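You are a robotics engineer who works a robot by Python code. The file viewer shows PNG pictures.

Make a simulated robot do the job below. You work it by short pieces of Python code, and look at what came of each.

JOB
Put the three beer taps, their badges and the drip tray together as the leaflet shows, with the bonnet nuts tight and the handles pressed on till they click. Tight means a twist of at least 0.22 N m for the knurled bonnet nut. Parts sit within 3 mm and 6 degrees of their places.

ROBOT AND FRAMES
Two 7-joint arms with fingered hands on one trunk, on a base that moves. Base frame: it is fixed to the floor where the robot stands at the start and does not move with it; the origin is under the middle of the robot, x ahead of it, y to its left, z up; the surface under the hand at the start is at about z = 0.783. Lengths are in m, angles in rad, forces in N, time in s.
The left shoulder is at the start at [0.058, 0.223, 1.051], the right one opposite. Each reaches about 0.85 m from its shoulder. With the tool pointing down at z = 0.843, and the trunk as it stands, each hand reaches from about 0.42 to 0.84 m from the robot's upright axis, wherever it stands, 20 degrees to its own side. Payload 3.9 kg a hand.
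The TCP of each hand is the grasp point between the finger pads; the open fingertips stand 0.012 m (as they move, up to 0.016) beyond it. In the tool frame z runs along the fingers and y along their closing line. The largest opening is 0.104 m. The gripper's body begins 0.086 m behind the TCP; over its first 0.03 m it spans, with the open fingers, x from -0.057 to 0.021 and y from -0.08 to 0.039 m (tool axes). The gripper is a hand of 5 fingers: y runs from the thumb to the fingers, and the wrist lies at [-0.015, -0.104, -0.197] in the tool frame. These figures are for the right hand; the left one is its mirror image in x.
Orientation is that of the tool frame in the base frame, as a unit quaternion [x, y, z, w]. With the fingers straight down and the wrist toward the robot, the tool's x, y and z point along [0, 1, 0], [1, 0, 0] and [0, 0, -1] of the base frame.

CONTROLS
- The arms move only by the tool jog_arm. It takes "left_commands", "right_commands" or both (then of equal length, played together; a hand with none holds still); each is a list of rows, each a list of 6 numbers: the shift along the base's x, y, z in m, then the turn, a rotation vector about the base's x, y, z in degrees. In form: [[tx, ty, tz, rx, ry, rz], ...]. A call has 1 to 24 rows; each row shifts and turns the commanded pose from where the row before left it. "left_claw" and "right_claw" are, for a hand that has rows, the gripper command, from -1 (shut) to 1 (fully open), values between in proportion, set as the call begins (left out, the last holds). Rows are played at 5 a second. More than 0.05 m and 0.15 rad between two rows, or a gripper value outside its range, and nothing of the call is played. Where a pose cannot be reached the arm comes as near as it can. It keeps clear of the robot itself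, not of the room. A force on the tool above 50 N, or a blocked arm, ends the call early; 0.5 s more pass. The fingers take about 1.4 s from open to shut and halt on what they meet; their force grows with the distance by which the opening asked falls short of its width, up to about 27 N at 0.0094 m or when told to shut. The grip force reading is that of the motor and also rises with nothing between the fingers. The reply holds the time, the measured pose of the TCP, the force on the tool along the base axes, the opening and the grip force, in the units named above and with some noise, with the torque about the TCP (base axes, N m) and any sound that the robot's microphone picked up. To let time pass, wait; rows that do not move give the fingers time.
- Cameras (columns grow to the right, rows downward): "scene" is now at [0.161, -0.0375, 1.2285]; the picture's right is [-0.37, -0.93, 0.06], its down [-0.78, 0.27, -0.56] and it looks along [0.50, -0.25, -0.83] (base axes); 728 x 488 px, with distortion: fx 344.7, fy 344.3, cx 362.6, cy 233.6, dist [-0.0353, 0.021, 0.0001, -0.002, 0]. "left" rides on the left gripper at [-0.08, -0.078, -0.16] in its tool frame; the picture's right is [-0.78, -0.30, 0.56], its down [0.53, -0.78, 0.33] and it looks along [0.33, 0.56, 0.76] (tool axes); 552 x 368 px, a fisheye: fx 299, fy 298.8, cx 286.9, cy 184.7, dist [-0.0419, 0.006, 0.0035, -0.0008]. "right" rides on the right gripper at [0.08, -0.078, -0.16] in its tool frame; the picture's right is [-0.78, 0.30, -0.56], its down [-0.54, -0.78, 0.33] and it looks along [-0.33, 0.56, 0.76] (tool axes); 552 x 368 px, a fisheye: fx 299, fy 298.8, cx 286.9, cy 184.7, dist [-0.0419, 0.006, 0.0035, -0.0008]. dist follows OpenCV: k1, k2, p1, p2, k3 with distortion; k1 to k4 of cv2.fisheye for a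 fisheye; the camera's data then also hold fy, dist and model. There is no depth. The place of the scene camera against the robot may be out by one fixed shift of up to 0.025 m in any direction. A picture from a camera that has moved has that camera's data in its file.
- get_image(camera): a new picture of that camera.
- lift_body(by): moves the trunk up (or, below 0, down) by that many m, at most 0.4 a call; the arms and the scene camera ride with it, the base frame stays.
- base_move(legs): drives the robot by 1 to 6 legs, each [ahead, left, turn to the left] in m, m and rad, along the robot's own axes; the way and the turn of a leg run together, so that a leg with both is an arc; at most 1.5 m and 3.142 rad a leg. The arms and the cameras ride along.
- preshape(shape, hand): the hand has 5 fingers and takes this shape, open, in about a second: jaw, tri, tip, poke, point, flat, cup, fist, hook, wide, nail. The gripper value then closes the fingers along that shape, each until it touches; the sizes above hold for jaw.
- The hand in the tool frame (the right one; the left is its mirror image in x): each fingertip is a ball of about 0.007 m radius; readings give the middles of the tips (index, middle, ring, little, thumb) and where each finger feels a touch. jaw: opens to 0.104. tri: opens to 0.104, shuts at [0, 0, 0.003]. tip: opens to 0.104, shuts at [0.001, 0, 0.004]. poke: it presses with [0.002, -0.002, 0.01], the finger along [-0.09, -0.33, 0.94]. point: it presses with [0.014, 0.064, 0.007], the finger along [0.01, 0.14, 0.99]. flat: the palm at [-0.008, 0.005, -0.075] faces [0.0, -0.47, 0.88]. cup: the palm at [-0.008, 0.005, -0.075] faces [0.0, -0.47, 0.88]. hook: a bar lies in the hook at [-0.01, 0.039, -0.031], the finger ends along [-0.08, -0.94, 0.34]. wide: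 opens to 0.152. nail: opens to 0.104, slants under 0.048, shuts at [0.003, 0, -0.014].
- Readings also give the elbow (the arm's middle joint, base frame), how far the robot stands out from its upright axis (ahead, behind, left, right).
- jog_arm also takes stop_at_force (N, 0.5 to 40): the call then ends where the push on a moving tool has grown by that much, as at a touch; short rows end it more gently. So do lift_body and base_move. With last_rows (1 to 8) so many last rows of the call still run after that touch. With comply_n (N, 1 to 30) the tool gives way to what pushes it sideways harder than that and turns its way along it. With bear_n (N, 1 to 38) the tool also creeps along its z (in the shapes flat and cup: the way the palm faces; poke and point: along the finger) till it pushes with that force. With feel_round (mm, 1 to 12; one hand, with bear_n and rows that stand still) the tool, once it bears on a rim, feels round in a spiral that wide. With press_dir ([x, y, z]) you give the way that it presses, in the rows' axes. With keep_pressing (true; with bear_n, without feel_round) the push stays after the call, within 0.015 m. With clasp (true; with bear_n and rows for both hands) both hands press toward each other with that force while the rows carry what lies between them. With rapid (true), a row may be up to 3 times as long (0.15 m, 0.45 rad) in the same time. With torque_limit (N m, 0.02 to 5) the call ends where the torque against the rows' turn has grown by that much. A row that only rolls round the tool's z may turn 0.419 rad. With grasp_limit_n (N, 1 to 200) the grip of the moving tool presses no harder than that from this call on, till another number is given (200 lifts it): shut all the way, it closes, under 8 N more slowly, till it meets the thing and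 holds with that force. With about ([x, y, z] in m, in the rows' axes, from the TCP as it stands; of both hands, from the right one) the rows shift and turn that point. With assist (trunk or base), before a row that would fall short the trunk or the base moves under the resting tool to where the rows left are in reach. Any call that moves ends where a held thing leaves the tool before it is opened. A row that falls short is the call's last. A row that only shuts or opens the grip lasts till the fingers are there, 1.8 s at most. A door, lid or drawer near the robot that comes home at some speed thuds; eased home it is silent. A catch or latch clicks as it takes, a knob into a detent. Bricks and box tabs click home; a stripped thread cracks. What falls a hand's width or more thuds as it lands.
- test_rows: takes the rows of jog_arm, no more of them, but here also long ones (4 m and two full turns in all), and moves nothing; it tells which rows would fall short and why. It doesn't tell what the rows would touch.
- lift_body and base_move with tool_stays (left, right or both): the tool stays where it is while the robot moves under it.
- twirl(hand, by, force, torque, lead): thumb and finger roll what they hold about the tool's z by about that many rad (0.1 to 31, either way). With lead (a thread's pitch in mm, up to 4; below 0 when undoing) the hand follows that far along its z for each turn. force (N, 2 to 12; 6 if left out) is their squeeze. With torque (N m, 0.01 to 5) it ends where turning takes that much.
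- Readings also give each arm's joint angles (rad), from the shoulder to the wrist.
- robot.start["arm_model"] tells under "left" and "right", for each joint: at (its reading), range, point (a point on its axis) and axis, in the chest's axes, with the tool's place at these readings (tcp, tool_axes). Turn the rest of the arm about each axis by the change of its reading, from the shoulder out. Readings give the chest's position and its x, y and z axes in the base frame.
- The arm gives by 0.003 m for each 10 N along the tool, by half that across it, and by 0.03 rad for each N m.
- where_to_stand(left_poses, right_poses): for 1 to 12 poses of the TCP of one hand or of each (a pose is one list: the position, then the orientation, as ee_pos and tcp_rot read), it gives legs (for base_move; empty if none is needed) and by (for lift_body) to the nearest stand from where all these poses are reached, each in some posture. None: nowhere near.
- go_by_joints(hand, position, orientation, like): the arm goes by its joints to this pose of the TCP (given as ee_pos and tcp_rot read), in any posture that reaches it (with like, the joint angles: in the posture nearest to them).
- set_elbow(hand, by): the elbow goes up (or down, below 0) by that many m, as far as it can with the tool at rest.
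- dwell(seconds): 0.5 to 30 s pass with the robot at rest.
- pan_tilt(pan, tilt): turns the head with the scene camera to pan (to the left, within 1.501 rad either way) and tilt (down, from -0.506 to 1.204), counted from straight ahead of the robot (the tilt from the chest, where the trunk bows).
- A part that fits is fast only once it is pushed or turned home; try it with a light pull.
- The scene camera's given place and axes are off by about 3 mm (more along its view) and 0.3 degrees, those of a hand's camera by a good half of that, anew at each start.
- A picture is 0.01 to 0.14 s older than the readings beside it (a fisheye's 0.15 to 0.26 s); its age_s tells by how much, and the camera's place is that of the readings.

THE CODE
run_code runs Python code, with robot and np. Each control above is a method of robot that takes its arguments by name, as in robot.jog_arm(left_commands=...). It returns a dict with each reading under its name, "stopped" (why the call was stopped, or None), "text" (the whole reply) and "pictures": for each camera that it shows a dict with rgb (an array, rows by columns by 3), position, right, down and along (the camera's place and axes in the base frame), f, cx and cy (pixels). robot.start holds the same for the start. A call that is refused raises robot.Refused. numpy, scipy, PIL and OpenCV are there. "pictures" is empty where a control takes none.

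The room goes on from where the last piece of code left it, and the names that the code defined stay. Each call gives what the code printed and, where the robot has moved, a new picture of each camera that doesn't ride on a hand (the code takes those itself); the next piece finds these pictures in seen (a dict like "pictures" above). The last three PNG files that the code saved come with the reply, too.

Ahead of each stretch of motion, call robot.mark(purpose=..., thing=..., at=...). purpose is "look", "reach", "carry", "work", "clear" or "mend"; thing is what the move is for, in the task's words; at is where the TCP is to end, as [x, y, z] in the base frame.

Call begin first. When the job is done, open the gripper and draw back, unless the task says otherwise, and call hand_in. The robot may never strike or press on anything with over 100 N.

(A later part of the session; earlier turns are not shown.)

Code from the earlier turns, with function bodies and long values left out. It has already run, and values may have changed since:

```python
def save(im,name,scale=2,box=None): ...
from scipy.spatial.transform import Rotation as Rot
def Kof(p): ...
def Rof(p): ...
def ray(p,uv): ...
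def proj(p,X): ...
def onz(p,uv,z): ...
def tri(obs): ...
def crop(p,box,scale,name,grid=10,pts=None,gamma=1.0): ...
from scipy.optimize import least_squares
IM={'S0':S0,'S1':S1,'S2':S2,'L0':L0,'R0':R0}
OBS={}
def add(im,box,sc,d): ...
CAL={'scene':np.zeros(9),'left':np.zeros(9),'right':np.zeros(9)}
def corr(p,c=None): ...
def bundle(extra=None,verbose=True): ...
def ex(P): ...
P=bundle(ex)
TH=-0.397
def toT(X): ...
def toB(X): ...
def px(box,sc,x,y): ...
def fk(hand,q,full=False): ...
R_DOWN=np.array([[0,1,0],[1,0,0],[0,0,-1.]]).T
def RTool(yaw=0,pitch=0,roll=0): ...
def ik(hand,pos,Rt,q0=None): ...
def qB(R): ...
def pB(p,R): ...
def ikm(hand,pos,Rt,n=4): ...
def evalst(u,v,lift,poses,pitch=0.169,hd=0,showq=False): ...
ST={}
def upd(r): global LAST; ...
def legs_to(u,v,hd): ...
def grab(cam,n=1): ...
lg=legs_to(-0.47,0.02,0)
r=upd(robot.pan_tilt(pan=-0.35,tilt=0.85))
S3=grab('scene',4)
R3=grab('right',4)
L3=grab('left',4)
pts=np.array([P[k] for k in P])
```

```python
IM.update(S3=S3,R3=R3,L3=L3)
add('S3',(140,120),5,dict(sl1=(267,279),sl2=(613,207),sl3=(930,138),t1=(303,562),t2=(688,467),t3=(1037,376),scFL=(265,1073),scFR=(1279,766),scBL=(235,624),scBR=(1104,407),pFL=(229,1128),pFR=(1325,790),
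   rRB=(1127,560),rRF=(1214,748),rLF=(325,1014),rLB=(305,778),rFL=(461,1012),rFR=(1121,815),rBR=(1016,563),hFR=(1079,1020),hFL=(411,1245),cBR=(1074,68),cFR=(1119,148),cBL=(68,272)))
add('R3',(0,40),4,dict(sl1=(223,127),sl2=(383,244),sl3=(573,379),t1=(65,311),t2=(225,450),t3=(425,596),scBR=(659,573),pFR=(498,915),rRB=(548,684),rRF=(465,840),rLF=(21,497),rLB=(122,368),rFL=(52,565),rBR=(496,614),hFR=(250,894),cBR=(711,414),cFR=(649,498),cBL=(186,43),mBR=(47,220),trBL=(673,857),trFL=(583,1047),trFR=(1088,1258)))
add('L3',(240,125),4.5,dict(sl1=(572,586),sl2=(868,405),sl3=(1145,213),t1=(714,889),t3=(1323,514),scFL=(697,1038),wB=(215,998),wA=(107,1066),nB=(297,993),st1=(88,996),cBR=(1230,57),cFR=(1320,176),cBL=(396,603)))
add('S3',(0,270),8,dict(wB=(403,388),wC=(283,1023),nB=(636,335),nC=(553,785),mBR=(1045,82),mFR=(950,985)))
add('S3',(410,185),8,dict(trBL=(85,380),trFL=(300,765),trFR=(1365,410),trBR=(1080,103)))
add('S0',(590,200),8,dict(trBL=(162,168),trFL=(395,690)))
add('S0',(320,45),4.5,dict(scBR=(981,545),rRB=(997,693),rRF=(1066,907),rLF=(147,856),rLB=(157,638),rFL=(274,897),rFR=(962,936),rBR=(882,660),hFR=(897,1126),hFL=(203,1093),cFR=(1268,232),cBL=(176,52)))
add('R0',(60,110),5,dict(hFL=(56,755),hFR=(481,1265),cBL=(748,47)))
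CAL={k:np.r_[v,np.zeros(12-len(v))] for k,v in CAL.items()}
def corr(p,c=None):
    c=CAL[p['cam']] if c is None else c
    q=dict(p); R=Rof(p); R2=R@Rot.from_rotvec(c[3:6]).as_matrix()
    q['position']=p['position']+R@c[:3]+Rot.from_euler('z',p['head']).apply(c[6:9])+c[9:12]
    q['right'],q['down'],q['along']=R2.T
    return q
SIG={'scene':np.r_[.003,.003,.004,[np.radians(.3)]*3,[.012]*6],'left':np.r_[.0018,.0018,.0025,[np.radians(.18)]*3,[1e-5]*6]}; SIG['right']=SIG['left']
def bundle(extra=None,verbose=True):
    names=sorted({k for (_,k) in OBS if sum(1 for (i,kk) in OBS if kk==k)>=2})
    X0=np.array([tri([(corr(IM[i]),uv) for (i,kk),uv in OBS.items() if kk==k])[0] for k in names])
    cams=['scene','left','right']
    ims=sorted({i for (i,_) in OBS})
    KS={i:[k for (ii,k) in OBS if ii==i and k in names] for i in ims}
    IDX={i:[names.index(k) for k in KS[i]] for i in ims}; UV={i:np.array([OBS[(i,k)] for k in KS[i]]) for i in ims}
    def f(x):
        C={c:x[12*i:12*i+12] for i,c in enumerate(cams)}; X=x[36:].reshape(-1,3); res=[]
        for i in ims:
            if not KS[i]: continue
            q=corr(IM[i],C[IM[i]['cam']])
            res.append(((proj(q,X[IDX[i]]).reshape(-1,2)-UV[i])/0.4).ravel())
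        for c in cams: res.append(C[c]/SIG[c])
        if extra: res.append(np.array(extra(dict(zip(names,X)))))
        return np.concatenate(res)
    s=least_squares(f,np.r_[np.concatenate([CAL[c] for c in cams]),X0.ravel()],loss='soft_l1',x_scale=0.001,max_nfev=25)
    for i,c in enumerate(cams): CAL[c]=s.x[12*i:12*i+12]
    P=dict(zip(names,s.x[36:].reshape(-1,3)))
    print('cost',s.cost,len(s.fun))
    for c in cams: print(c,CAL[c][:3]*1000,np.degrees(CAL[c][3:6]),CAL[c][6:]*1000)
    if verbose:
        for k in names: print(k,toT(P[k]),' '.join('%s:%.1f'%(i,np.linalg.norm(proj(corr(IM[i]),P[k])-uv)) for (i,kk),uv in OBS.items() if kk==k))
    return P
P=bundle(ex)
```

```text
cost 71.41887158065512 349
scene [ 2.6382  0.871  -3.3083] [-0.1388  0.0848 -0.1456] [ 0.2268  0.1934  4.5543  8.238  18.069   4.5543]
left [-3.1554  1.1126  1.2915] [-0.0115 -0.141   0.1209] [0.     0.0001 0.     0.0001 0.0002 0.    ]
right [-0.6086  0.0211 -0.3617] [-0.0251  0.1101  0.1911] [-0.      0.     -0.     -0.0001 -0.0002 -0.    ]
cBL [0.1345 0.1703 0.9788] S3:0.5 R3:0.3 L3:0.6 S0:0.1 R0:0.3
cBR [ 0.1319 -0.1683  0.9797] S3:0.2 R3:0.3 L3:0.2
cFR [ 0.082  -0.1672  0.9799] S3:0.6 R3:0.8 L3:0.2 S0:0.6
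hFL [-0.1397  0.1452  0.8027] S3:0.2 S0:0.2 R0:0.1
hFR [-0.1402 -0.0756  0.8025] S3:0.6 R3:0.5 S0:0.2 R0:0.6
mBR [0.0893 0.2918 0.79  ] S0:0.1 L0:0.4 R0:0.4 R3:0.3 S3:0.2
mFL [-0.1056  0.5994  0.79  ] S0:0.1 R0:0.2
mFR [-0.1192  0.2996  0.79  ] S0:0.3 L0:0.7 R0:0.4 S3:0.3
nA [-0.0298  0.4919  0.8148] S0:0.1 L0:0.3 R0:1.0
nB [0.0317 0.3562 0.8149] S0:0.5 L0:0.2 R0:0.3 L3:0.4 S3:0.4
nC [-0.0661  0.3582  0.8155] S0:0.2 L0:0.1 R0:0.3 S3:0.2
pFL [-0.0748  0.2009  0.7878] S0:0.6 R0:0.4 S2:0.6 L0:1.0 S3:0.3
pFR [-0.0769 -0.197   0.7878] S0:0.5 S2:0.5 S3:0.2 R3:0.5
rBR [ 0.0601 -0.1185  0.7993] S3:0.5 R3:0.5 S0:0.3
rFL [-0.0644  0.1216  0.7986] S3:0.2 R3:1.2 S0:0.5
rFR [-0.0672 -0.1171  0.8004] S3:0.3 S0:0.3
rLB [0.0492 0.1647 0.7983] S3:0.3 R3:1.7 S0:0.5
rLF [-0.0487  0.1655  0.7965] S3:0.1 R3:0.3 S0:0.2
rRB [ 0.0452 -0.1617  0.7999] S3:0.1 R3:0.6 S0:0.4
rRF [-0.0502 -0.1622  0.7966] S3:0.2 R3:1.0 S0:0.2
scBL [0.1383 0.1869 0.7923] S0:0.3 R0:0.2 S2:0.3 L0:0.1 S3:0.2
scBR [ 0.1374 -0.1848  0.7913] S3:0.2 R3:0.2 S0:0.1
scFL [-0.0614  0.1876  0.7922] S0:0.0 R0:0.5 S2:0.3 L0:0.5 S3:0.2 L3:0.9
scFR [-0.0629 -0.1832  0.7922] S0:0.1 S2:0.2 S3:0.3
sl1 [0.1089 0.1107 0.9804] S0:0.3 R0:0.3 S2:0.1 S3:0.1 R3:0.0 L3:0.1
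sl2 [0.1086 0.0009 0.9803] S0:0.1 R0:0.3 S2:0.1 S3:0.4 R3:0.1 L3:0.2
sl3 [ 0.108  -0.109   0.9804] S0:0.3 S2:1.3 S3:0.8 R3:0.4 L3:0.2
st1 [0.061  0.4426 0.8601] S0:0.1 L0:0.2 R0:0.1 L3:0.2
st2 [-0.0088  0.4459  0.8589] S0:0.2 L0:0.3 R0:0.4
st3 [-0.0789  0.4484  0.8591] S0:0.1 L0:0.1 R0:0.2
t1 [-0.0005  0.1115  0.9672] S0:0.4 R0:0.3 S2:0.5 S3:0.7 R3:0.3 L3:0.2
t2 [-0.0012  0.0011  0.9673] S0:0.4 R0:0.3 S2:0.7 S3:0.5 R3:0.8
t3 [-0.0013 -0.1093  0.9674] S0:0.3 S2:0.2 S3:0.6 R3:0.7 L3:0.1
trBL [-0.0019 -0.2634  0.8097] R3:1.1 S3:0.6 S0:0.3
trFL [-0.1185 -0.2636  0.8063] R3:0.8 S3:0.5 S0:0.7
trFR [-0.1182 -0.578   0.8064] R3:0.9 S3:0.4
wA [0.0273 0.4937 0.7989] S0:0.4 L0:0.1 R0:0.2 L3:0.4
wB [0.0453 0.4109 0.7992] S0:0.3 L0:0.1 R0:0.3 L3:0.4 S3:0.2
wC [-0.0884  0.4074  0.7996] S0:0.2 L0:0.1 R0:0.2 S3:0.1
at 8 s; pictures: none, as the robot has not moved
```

```python
OT=np.r_[P['t2'][:2],0]; TH=-0.4005; RT=Rot.from_euler('z',TH).as_matrix()
for k in ['t1','t2','t3','sl1','sl2','sl3','trBL','trFL','trFR','rBR','rFL','rFR','rLB','rLF','rRB','rRF','scFL','scFR','scBL','scBR']: print(k,toT(P[k]))
def pose(h):
    return toT(ST[h+'_ee_pos']), RT.T@Rot.from_quat(ST[h+'_tcp_rot']).as_matrix()
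def tips(h):
    p,R=pose(h); return p+np.array(ST[h+'_fingertips'])@R.T
def show(h,r=None):
    p,R=pose(h); e=Rot.from_matrix(R@R_DOWN.T).as_euler('ZYX',degrees=True)
    r=r or LAST
    print(h,'t%.1f'%ST['clock'],'pos',p,'ypr',np.round([e[0],-e[1],e[2]],1),'F',np.round(np.array(ST[h+'_ft_force'])@RT,1),'M',np.round(np.array(ST[h+'_torque'])@RT,2),'w',ST[h+'_gripper_width'],'gf',ST[h+'_gripper_force'],'elb',np.round(toT(ST[h+'_elbow']),2),'q',np.round(ST[h+'_joint angles'],2),'STOP:',r['stopped'])
    known=('clock','left_ee','right_ee','left_tcp','right_tcp','left_ft_force:','right_ft_force:','left_torque:','right_torque:','left_gripper','right_gripper','left_shape','right_shape','left_fingertips','right_fingertips','left_joint','right_joint','left_elbow','right_elbow','trunk travel','robot x','stands out','chest','head pan')
    for l in r['text'].split('\n'):
        if not l.startswith(known): print('   |',l)
from scipy.interpolate import PchipInterpolator
from scipy.spatial.transform import Slerp
def path_rows(p0,R0,wps,step=0.035,ang=0.12,ease=True):
    "smooth path through waypoints (T frame) -> rows in base axes"
    Ps=[np.array(p0,float)];Rs=[R0]
    for p,R in wps: Ps.append(np.array(p,float)); Rs.append(Rs[-1] if R is None else R)
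    Ps=np.array(Ps); rr=Rot.from_matrix(Rs)
    L=[max(np.linalg.norm(Ps[i+1]-Ps[i])/step,(rr[i+1]*rr[i].inv()).magnitude()/ang,1e-3) for i in range(len(Ps)-1)]
    s=np.r_[0,np.cumsum(L)]
    f=PchipInterpolator(s,Ps); sl=Slerp(s,rr)
    n=max(1,int(np.ceil(s[-1])))
    while True:
        w=np.ones(n+(1 if ease and n>2 else 0))
        if ease and n>2: w[0]=0.6; w[-1]=0.4
        t=np.r_[0,np.cumsum(w)]/w.sum()*s[-1]; t[-1]=s[-1]
        X=f(t); Q=sl(t)
        d=np.diff(X,axis=0); rv=(Q[1:]*Q[:-1].inv()).as_rotvec()
        if np.linalg.norm(d,axis=1).max()<0.049 and np.linalg.norm(rv,axis=1).max()<0.147: break
        n+=1
    return np.c_[d@RT.T,np.degrees(rv@RT.T)].tolist()
def go(h,wps,claw=None,step=0.035,ang=0.12,hold=0,quiet=False,test=False,**kw):
    p0,R0=pose(h); rows=path_rows(p0,R0,wps,step,ang)+[[0.]*6]*hold
    if test:
        for i in range(1):
            if len(rows)>24: rows=path_rows(p0,R0,wps,0.048,0.146,False)
            print(len(rows),robot.test_rows(**{h+'_commands':rows[:24]})['text'])
        return
    for i in range(0,len(rows),24):
        a={h+'_commands':rows[i:i+24]}
        if claw is not None and i==0: a[h+'_claw']=float(claw)
        r=upd(robot.jog_arm(**a,**kw))
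        if r['stopped']: break
    if not quiet: show(h)
    return r
def rel(h,d,n=1,claw=None,hold=0,rv=(0,0,0),quiet=False,**kw):
    row=np.r_[RT@np.array(d,float)/n,RT@np.array(rv,float)/n].tolist()
    a={h+'_commands':[row]*n+[[0.]*6]*hold}
    if claw is not None: a[h+'_claw']=float(claw)
    r=upd(robot.jog_arm(**a,**kw))
    if not quiet: show(h)
    return r
def mark(purpose,thing,at): robot.mark(purpose=purpose,thing=thing,at=[float(x) for x in toB(at)])
go('right',[([-0.06,-0.48,0.93],RTool(0)),([-0.06,-0.48,0.80],None)],test=True)
mark('reach','drip tray',[-0.06,-0.48,0.80])
r=upd(robot.preshape(shape='wide',hand='right')); show('right'); print(ST['right_fingertips'])
go('right',[([-0.06,-0.46,1.0],RTool(0)),([-0.06,-0.48,0.86],None)],step=0.045)
R4=grab('right',4); S4=grab('scene',2)
crop(R4,(0,0,552,368),2,'b.png',grid=0,pts=proj(corr(R4),np.array([P[k] for k in P])))
```

```text
t1 [0.0003 0.1104 0.9672]
t2 [0.     0.     0.9673]
t3 [ 0.0003 -0.1104  0.9674]
sl1 [0.1098 0.11   0.9804]
sl2 [0.1098 0.0002 0.9803]
sl3 [ 0.1097 -0.1098  0.9804]
trBL [ 0.0002 -0.2645  0.8097]
trFL [-0.1163 -0.2652  0.8063]
trFR [-0.115  -0.5795  0.8064]
rBR [ 0.0617 -0.1193  0.7993]
rFL [-0.0636  0.1203  0.7986]
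rFR [-0.0655 -0.1185  0.8004]
rLB [0.0499 0.1638 0.7983]
rLF [-0.048   0.1642  0.7965]
rRB [ 0.047  -0.1626  0.7999]
rRF [-0.0484 -0.1634  0.7966]
scFL [-0.0608  0.1863  0.7922]
scFR [-0.0611 -0.1845  0.7922]
scBL [0.1389 0.1863 0.7923]
scBR [ 0.1393 -0.1855  0.7913]
16 every row is in reach
right fingertips at the last pose, as now bent (base frame): [[0.229, -0.745, 0.799], [0.223, -0.761, 0.798], [0.217, -0.777, 0.802], [0.209, -0.79, 0.821], [0.119, -0.705, 0.8]]
right t8.8 pos [-0.0535 -0.2707  1.2638] ypr [ 0.1  0.  -0.2] F [ 0.4 -0.4  0. ] M [-0.    0.01  0.  ] w 0.1511 gf 0.1 elb [-0.25 -0.46  1.23] q [ 1.94  0.94 -0.89  1.8  -1.68  2.01 -2.38] STOP: None
[[0.0055, 0.0815, -0.0141], [-0.0109, 0.083, -0.013], [-0.0278, 0.0821, -0.0142], [-0.0448, 0.0745, -0.0355], [0.0014, -0.0838, -0.015]]
right t12.3 pos [-0.0624 -0.4773  0.8614] ypr [-0.1  0.  -0.2] F [-0.4  0.2 -1. ] M [-0.02  0.    0.02] w 0.1514 gf 0.1 elb [-0.45 -0.53  1.17] q [ 1.08  1.66 -1.38  1.86 -1.86  0.6  -2.77] STOP: None
   | right joints allow a turn about the tool's z of: [5.934, 0.0]
at 12 s; pictures: scene, b.png
```

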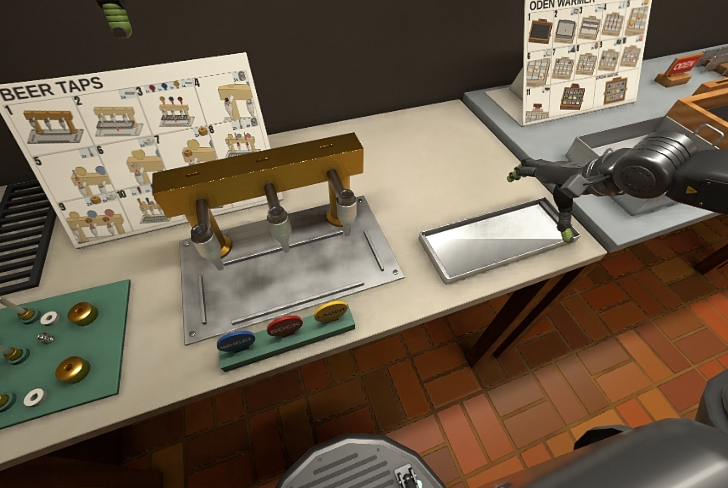

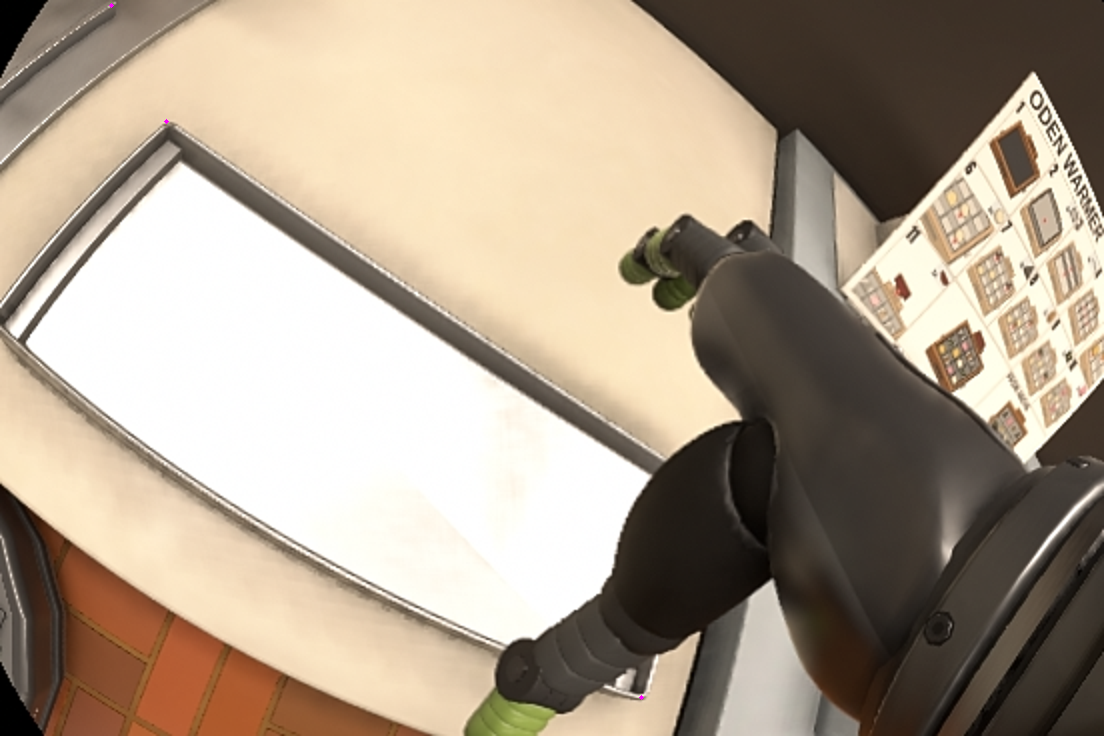

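```python
def rect(u0,u1,v0,v1,z,n=30):
    t=np.linspace(0,1,n)[:,None]; c=np.array([[u0,v0,z],[u1,v0,z],[u1,v1,z],[u0,v1,z],[u0,v0,z]])
    return np.vstack([c[i]+t*(c[i+1]-c[i]) for i in range(4)])
def ov(p,box,sc,name,ptsT=None,**k):
    return crop(p,box,sc,name,grid=k.pop('grid',0),pts=None if ptsT is None else proj(corr(p),toB(ptsT)),**k)
rim=rect(-0.1165,0.0005,-0.580,-0.265,0.807,15)
ov(R4,(0,40,350,368),4,'b.png',rim)
ov(S4,(410,150,610,295),6,'a.png',np.vstack([rim,tips('right')]))
```

```text
at 12 s; pictures: b.png, a.png
```

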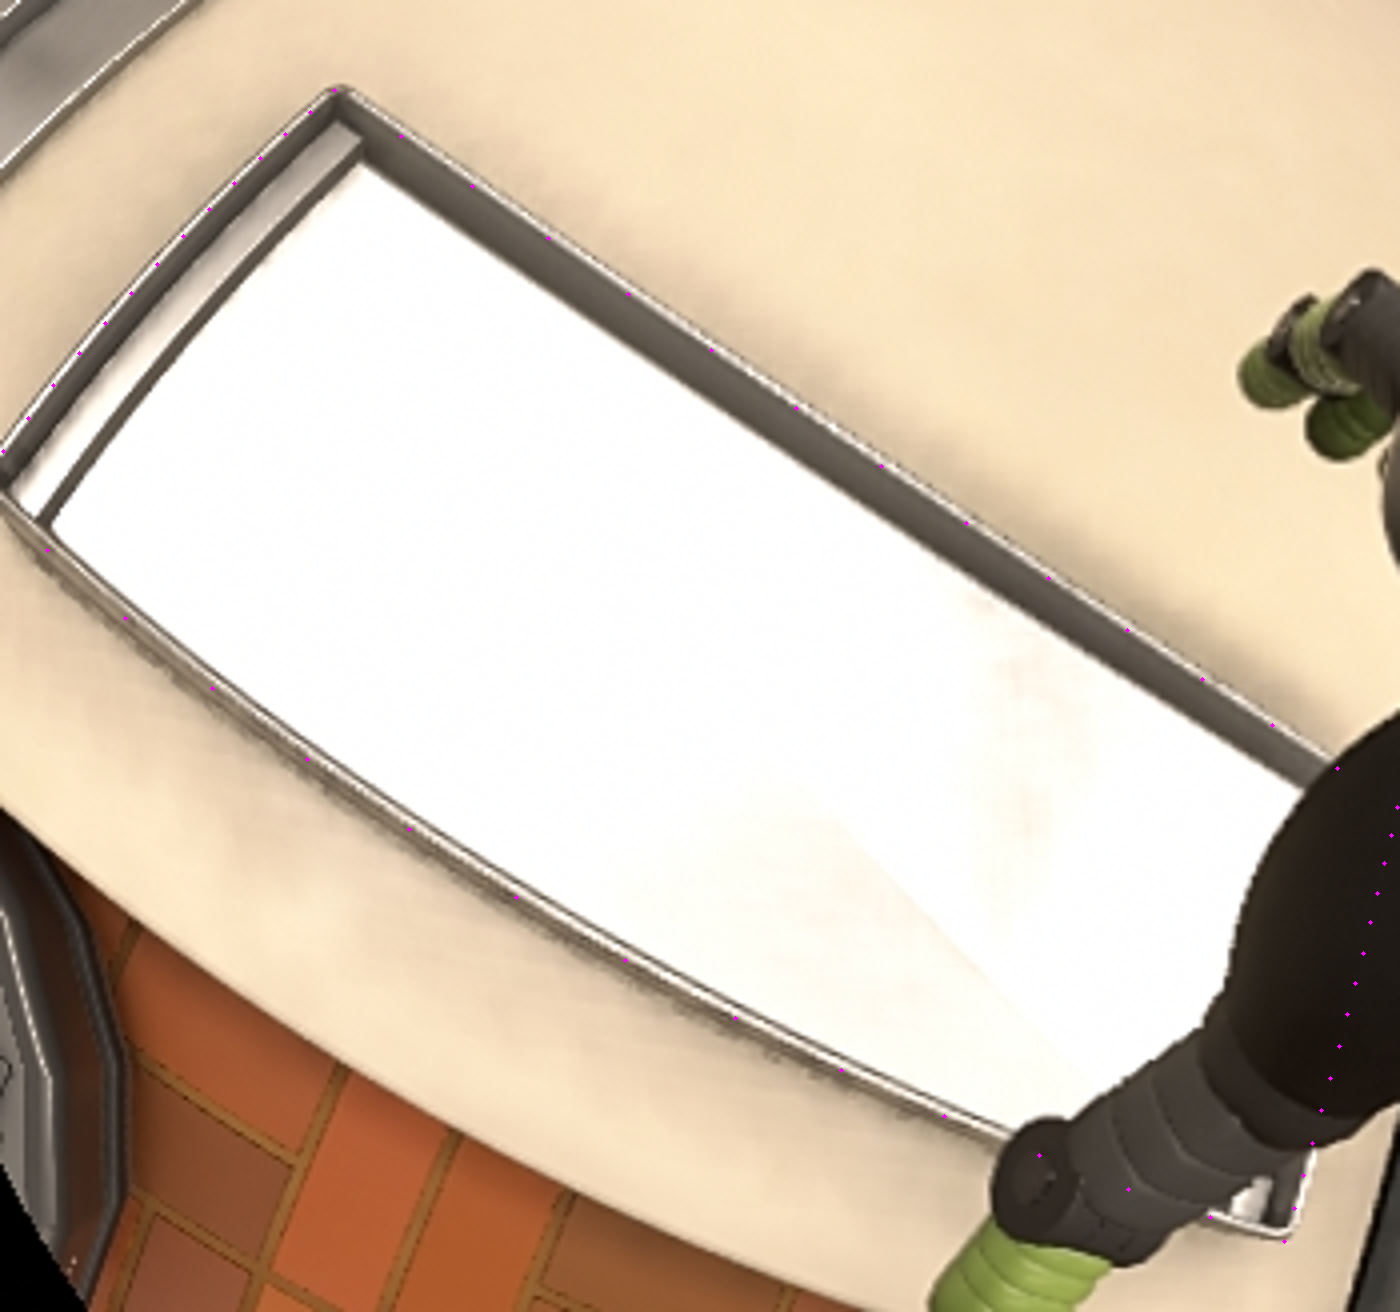

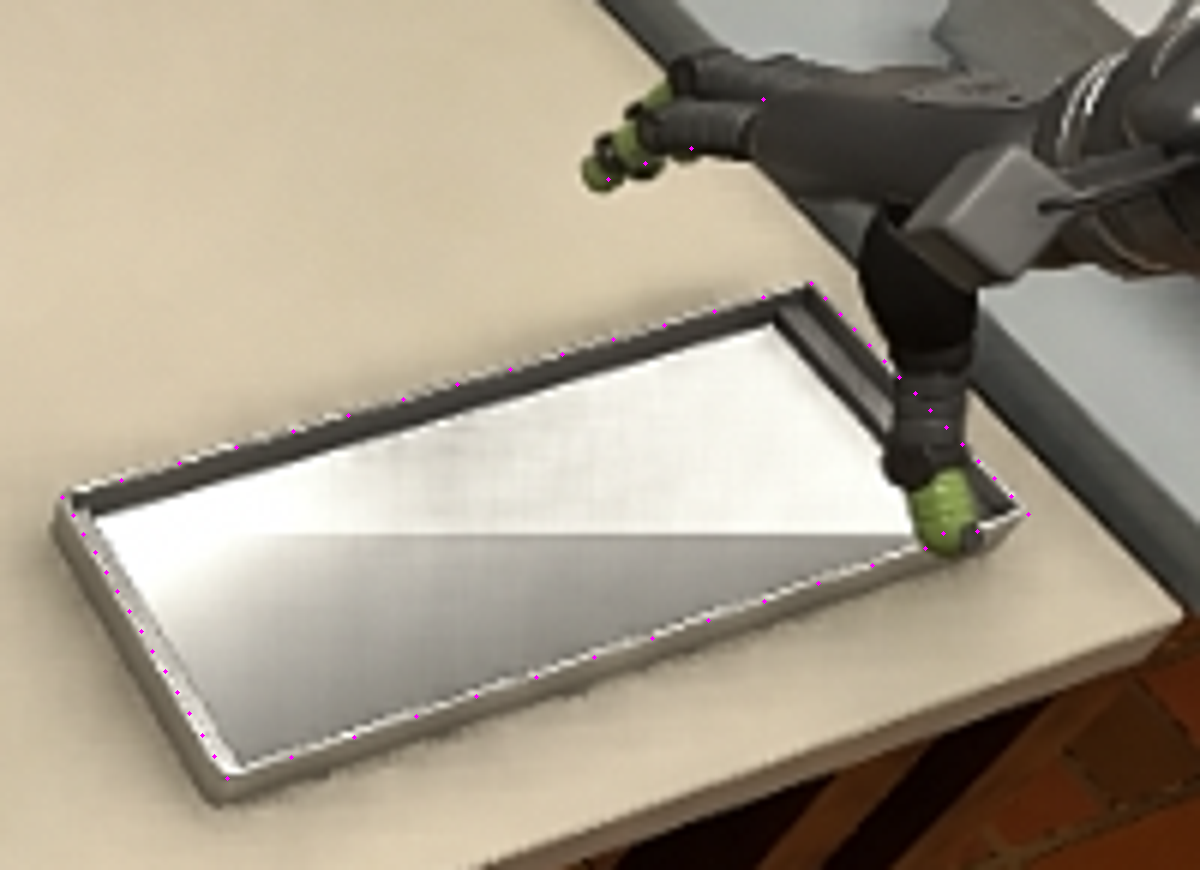

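```python
go('right',[([-0.057,-0.48,0.798],RTool(0))],claw=0.76,step=0.02)
print(tips('right')); print(ST['right_fingertips'])
```

```text
right t13.8 pos [-0.0572 -0.4797  0.7989] ypr [ 0.1 -0.   0. ] F [ 0.9 -0.4 -0.3] M [ 0.04  0.02 -0.02] w 0.133 gf 0.1 elb [-0.43 -0.53  1.15] q [ 0.98  1.57 -1.44  1.76 -1.98  0.45 -2.69] STOP: None
   | right_touch: [[0.006, 0.0637, -0.0041], -, -, -, -]
   | right joints allow a turn about the tool's z of: [0.0, 0.0]
[[ 0.0109 -0.4734  0.8038]
 [ 0.0139 -0.49    0.8043]
 [ 0.0164 -0.5073  0.8076]
 [ 0.0142 -0.5238  0.8289]
 [-0.1251 -0.4799  0.8028]]
[[0.0061, 0.0681, -0.0049], [-0.0105, 0.0711, -0.0054], [-0.0278, 0.0736, -0.0087], [-0.0443, 0.0713, -0.03], [-0.0001, -0.0679, -0.0039]]
at 14 s; pictures: scene
```

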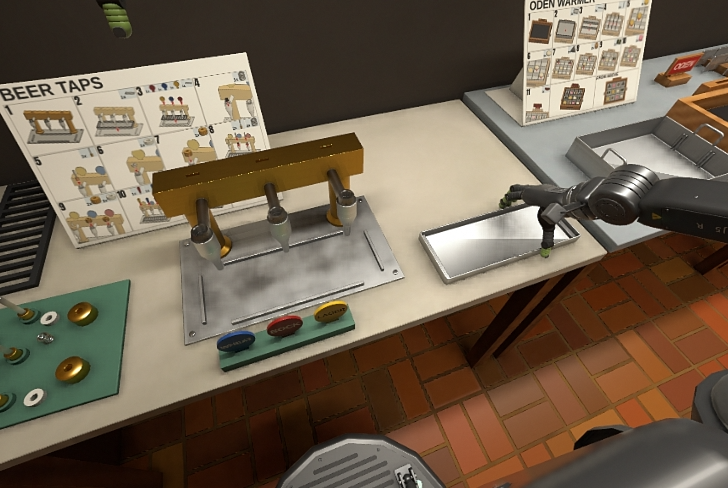

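```python
R5=grab('right',3); S5=grab('scene',3)
rim=rect(-0.116,0.002,-0.5805,-0.2635,0.807,15)
ov(R5,(0,0,552,368),2.5,'b.png',np.vstack([rim,tips('right')]))
ov(S5,(410,150,610,295),6,'a.png',np.vstack([rim,tips('right')]))
```

```text
at 14 s; pictures: b.png, a.png
```

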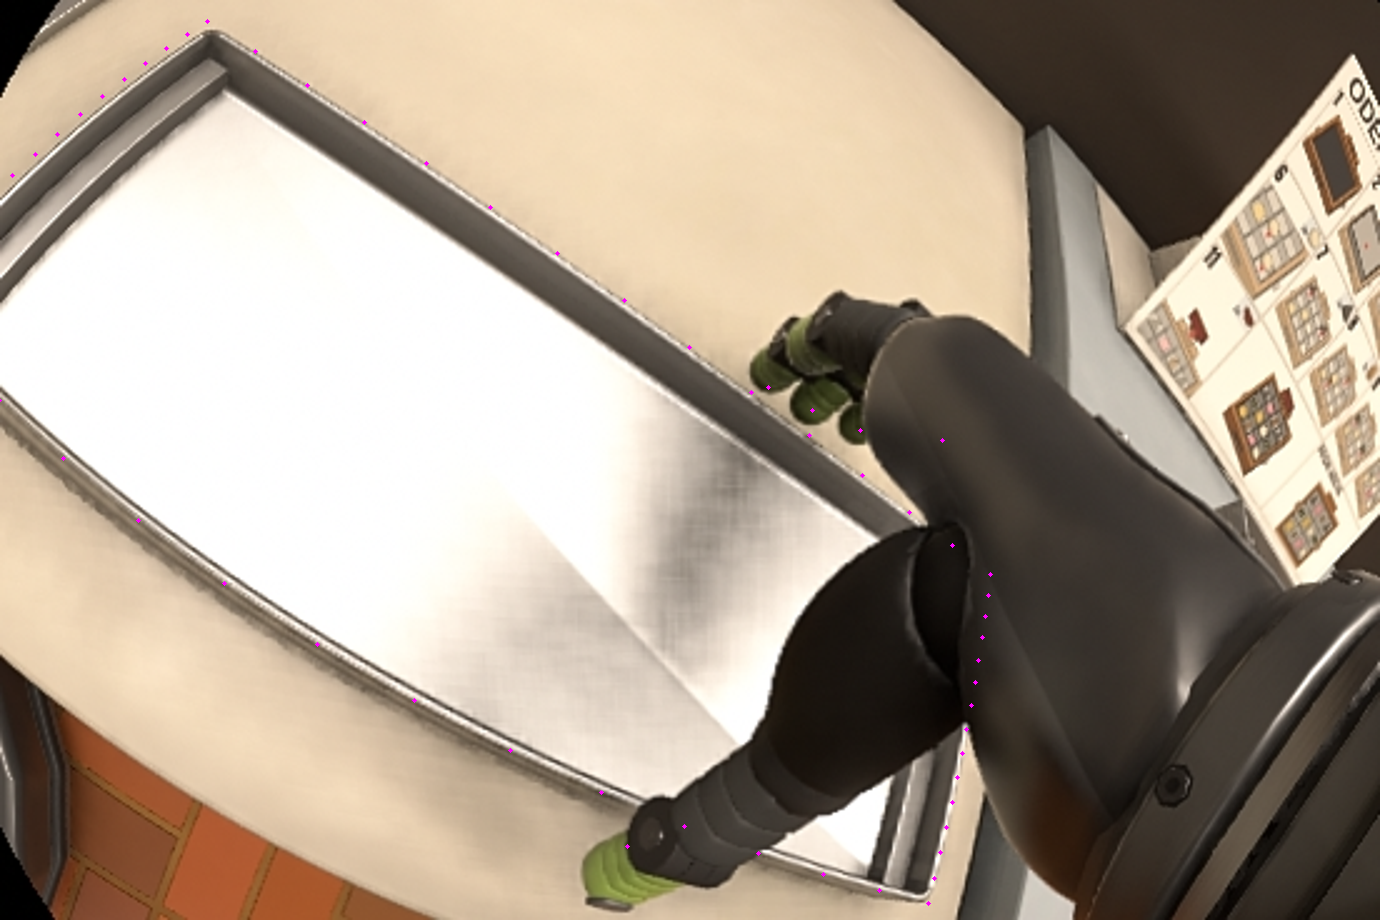

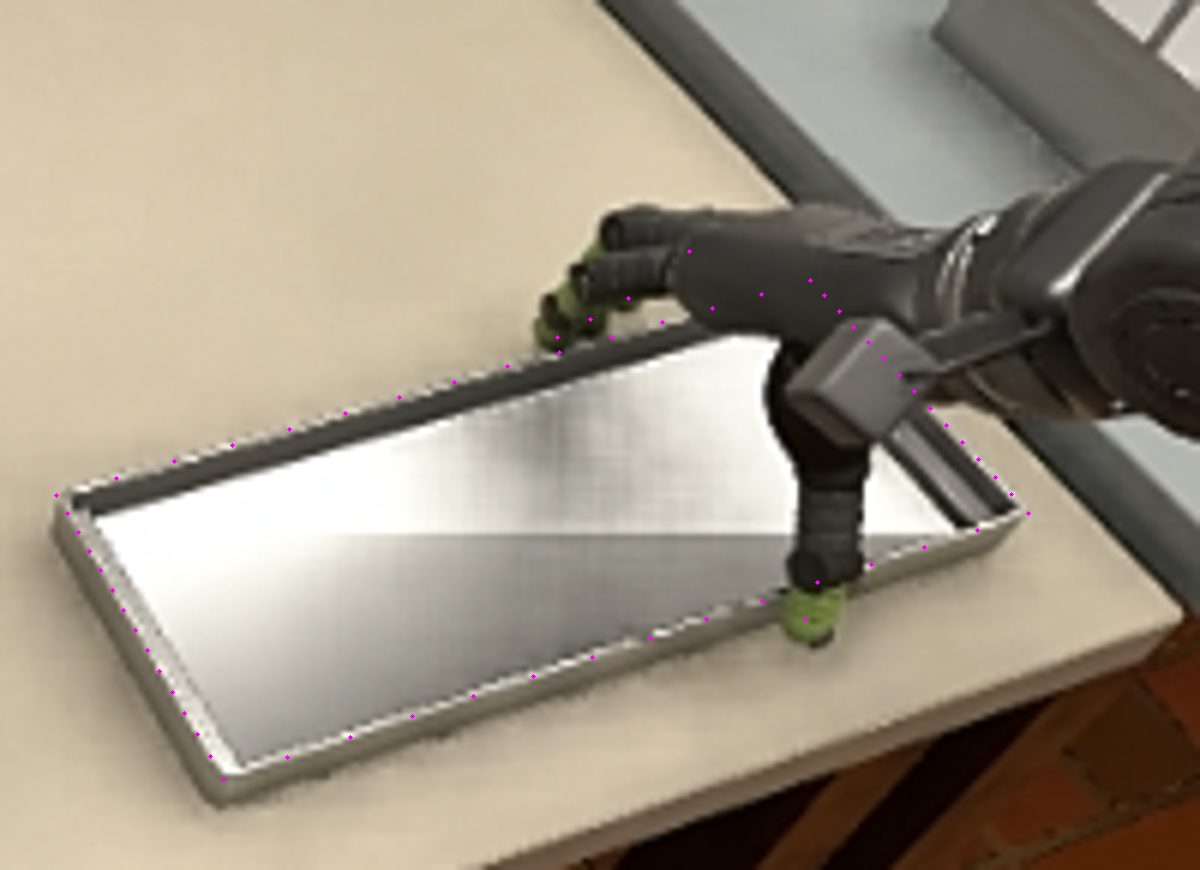

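```python
rel('right',[0,0,-0.003],hold=2)
F0=np.array(ST['right_ft_force']); 
rel('right',[0,0,0],claw=-1,hold=2)
print(tips('right')); print(ST['right_fingertips'])
```

```text
right t14.6 pos [-0.0558 -0.4817  0.7946] ypr [ 0.1 -0.   0. ] F [-0.2 -0.3 -0.5] M [ 0.02 -0.   -0.01] w 0.1331 gf 0.0 elb [-0.42 -0.53  1.15] q [ 0.98  1.56 -1.45  1.75 -1.98  0.44 -2.69] STOP: None
   | left_mean force: [-0.05, -0.33, 0.37]
   | right_mean force: [0.26, -0.15, -0.3]
   | right joints allow a turn about the tool's z of: [0.0, 0.0]
right t16.3 pos [-0.0571 -0.4804  0.7963] ypr [ 0.2 -0.1  0.1] F [-0.8 -1.   3.2] M [0.04 0.13 0.12] w 0.1165 gf 27.3 elb [-0.42 -0.53  1.15] q [ 0.98  1.56 -1.45  1.75 -1.97  0.44 -2.7 ] STOP: None
   | left_mean force: [-0.04, -0.07, 0.05]
   | right_mean force: [0.19, -0.48, 0.98]
   | right_touch: [[0.0061, 0.0604, -0.0065], [-0.0107, 0.0597, 0.001], [-0.0281, 0.0603, -0.0047], -, [0.0001, -0.0604, -0.0048]]
   | right joints allow a turn about the tool's z of: [0.0, 0.0]
[[ 0.0076 -0.4739  0.797 ]
 [ 0.0073 -0.4911  0.7951]
 [ 0.0081 -0.5085  0.7987]
 [ 0.0008 -0.5232  0.8158]
 [-0.1215 -0.48    0.7972]]
[[0.0063, 0.0648, -0.0008], [-0.0109, 0.0644, 0.0011], [-0.0283, 0.0651, -0.0025], [-0.043, 0.0577, -0.0196], [0.0006, -0.0644, -0.0008]]
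at 16 s; pictures: scene
```

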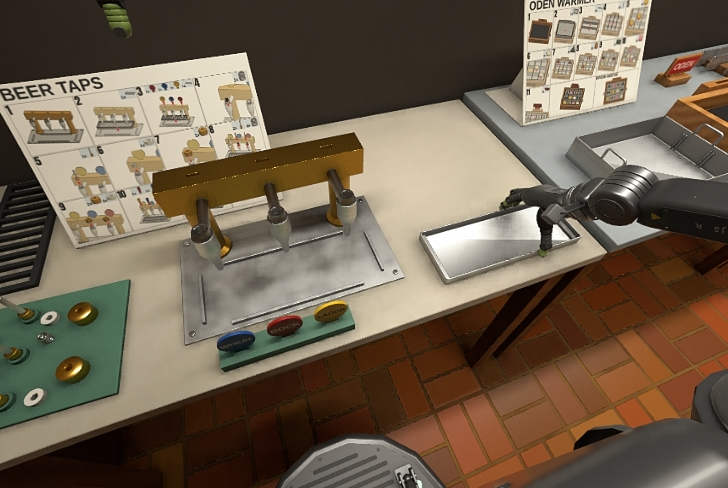

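```python
mark('carry','drip tray',[-0.002,-0.16,0.812])
pG,RG=pose('right')
rel('right',[0.004,0.004,0.025],n=4,hold=3)
R6=grab('right',3); S6=grab('scene',3)
def held(ptsT,pG,RG,h):
    p,R=pose(h); return (np.array(ptsT)-pG)@RG@R.T+p
rim=rect(-0.1155,0.0015,-0.580,-0.265,0.806,15)
ov(R6,(0,0,552,368),2.5,'b.png',held(rim,pG,RG,'right'))
ov(S6,(400,140,610,295),6,'a.png',held(rim,pG,RG,'right'))
```

```text
right t17.9 pos [-0.0513 -0.4751  0.8204] ypr [ 0.1 -0.2  0.3] F [-0.2  0.6 -4. ] M [-0.13  0.04 -0.03] w 0.1132 gf 26.6 elb [-0.43 -0.53  1.15] q [ 1.01  1.58 -1.4   1.78 -1.94  0.52 -2.72] STOP: None
   | left_mean force: [0.28, -0.17, 0.05]
   | right_mean force: [0.2, 0.02, -3.27]
   | right_touch: [[0.0056, 0.0621, -0.0038], [-0.0109, 0.0611, 0.0011], [-0.0277, 0.0619, -0.0047], -, [0.0006, -0.0572, -0.0033]]
   | right joints allow a turn about the tool's z of: [5.934, 0.0]
at 18 s; pictures: scene, b.png, a.png
```

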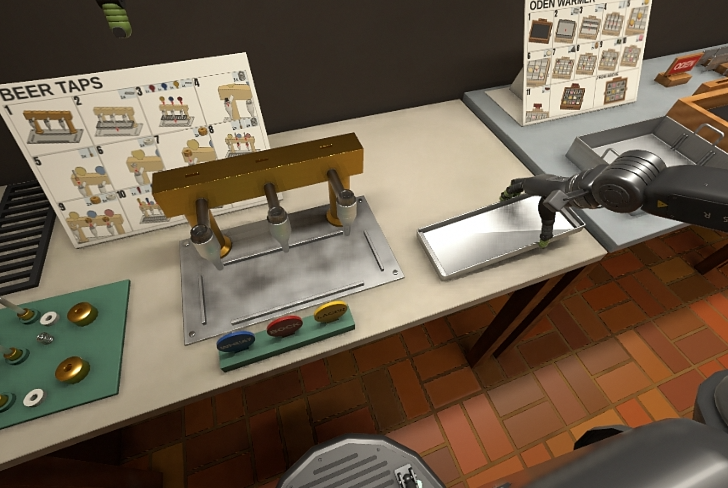

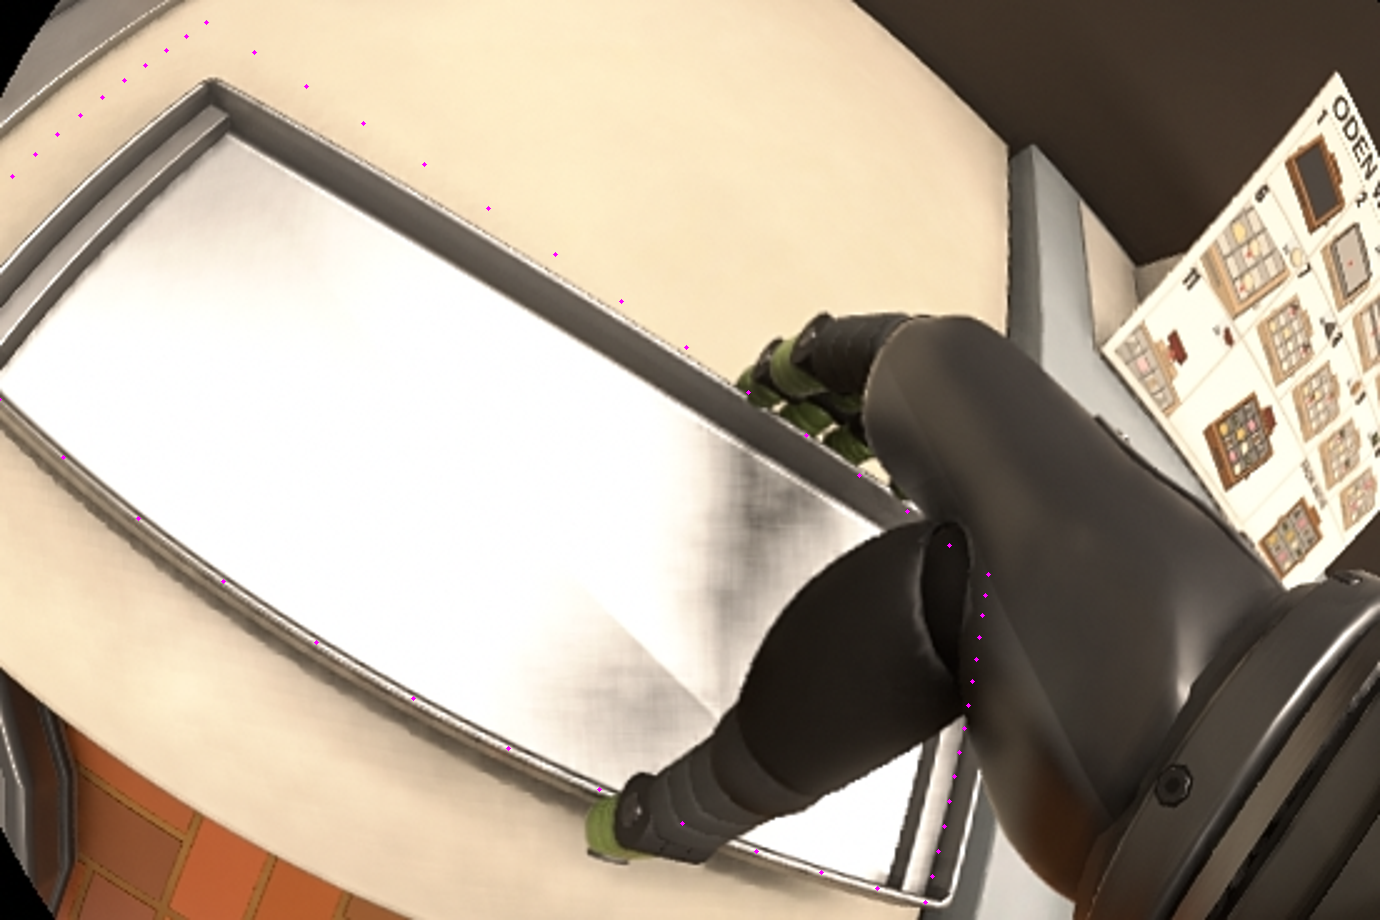

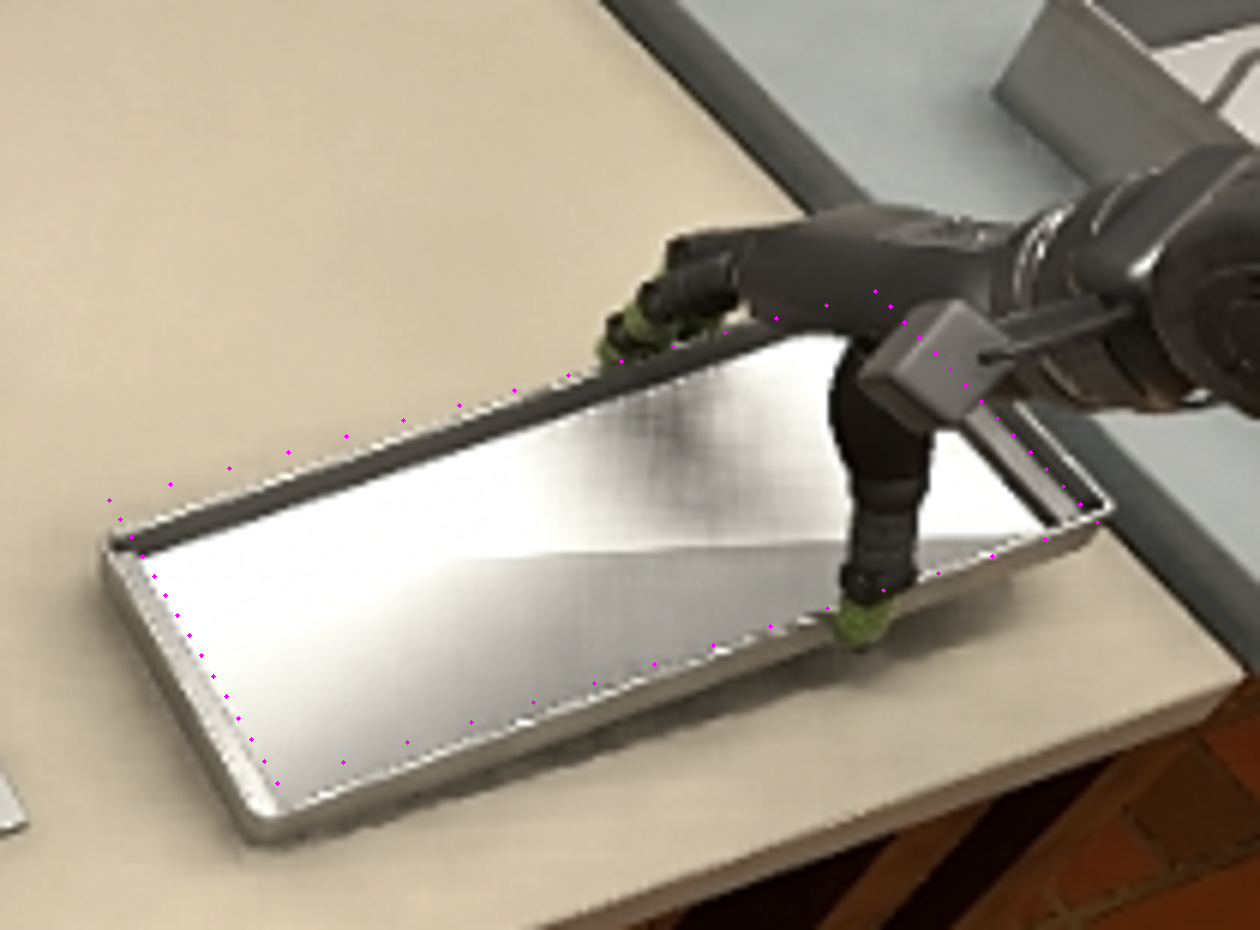

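```python
mark('mend','drip tray',[-0.057,-0.44,0.796])
go('right',[([-0.055,-0.477,0.7965],RTool(0))],step=0.008)
rel('right',[0,0,0],claw=0.78)
R7=grab('right',2); S7=grab('scene',2)
ov(R7,(0,0,552,368),2.5,'b.png',rim)
ov(S7,(400,140,610,295),6,'a.png',rim)
```

```text
right t19.2 pos [-0.0556 -0.4792  0.7987] ypr [-0.1  0.1 -0.1] F [-0.2 -0.8  0.8] M [ 0.14  0.26 -0.06] w 0.113 gf 27.5 elb [-0.42 -0.53  1.15] q [ 0.97  1.56 -1.43  1.76 -1.99  0.46 -2.68] STOP: None
   | right_touch: [[0.0056, 0.0615, -0.0054], [-0.0107, 0.062, 0.0009], [-0.0281, 0.0613, -0.0041], -, [0.0, -0.0578, -0.0035]]
   | right joints allow a turn about the tool's z of: [5.934, 0.0]
right t20.8 pos [-0.0557 -0.4794  0.7982] ypr [-0.2 -0.2  0.1] F [0.2 0.1 0.4] M [-0.    0.01 -0.02] w 0.1353 gf 0.0 elb [-0.42 -0.53  1.15] q [ 0.97  1.56 -1.43  1.75 -1.98  0.46 -2.68] STOP: None
   | left_mean force: [0.12, 0.19, -0.15]
   | right_mean force: [0.18, -0.43, -0.04]
   | right joints allow a turn about the tool's z of: [0.0, 0.0]
at 21 s; pictures: scene, b.png, a.png
```

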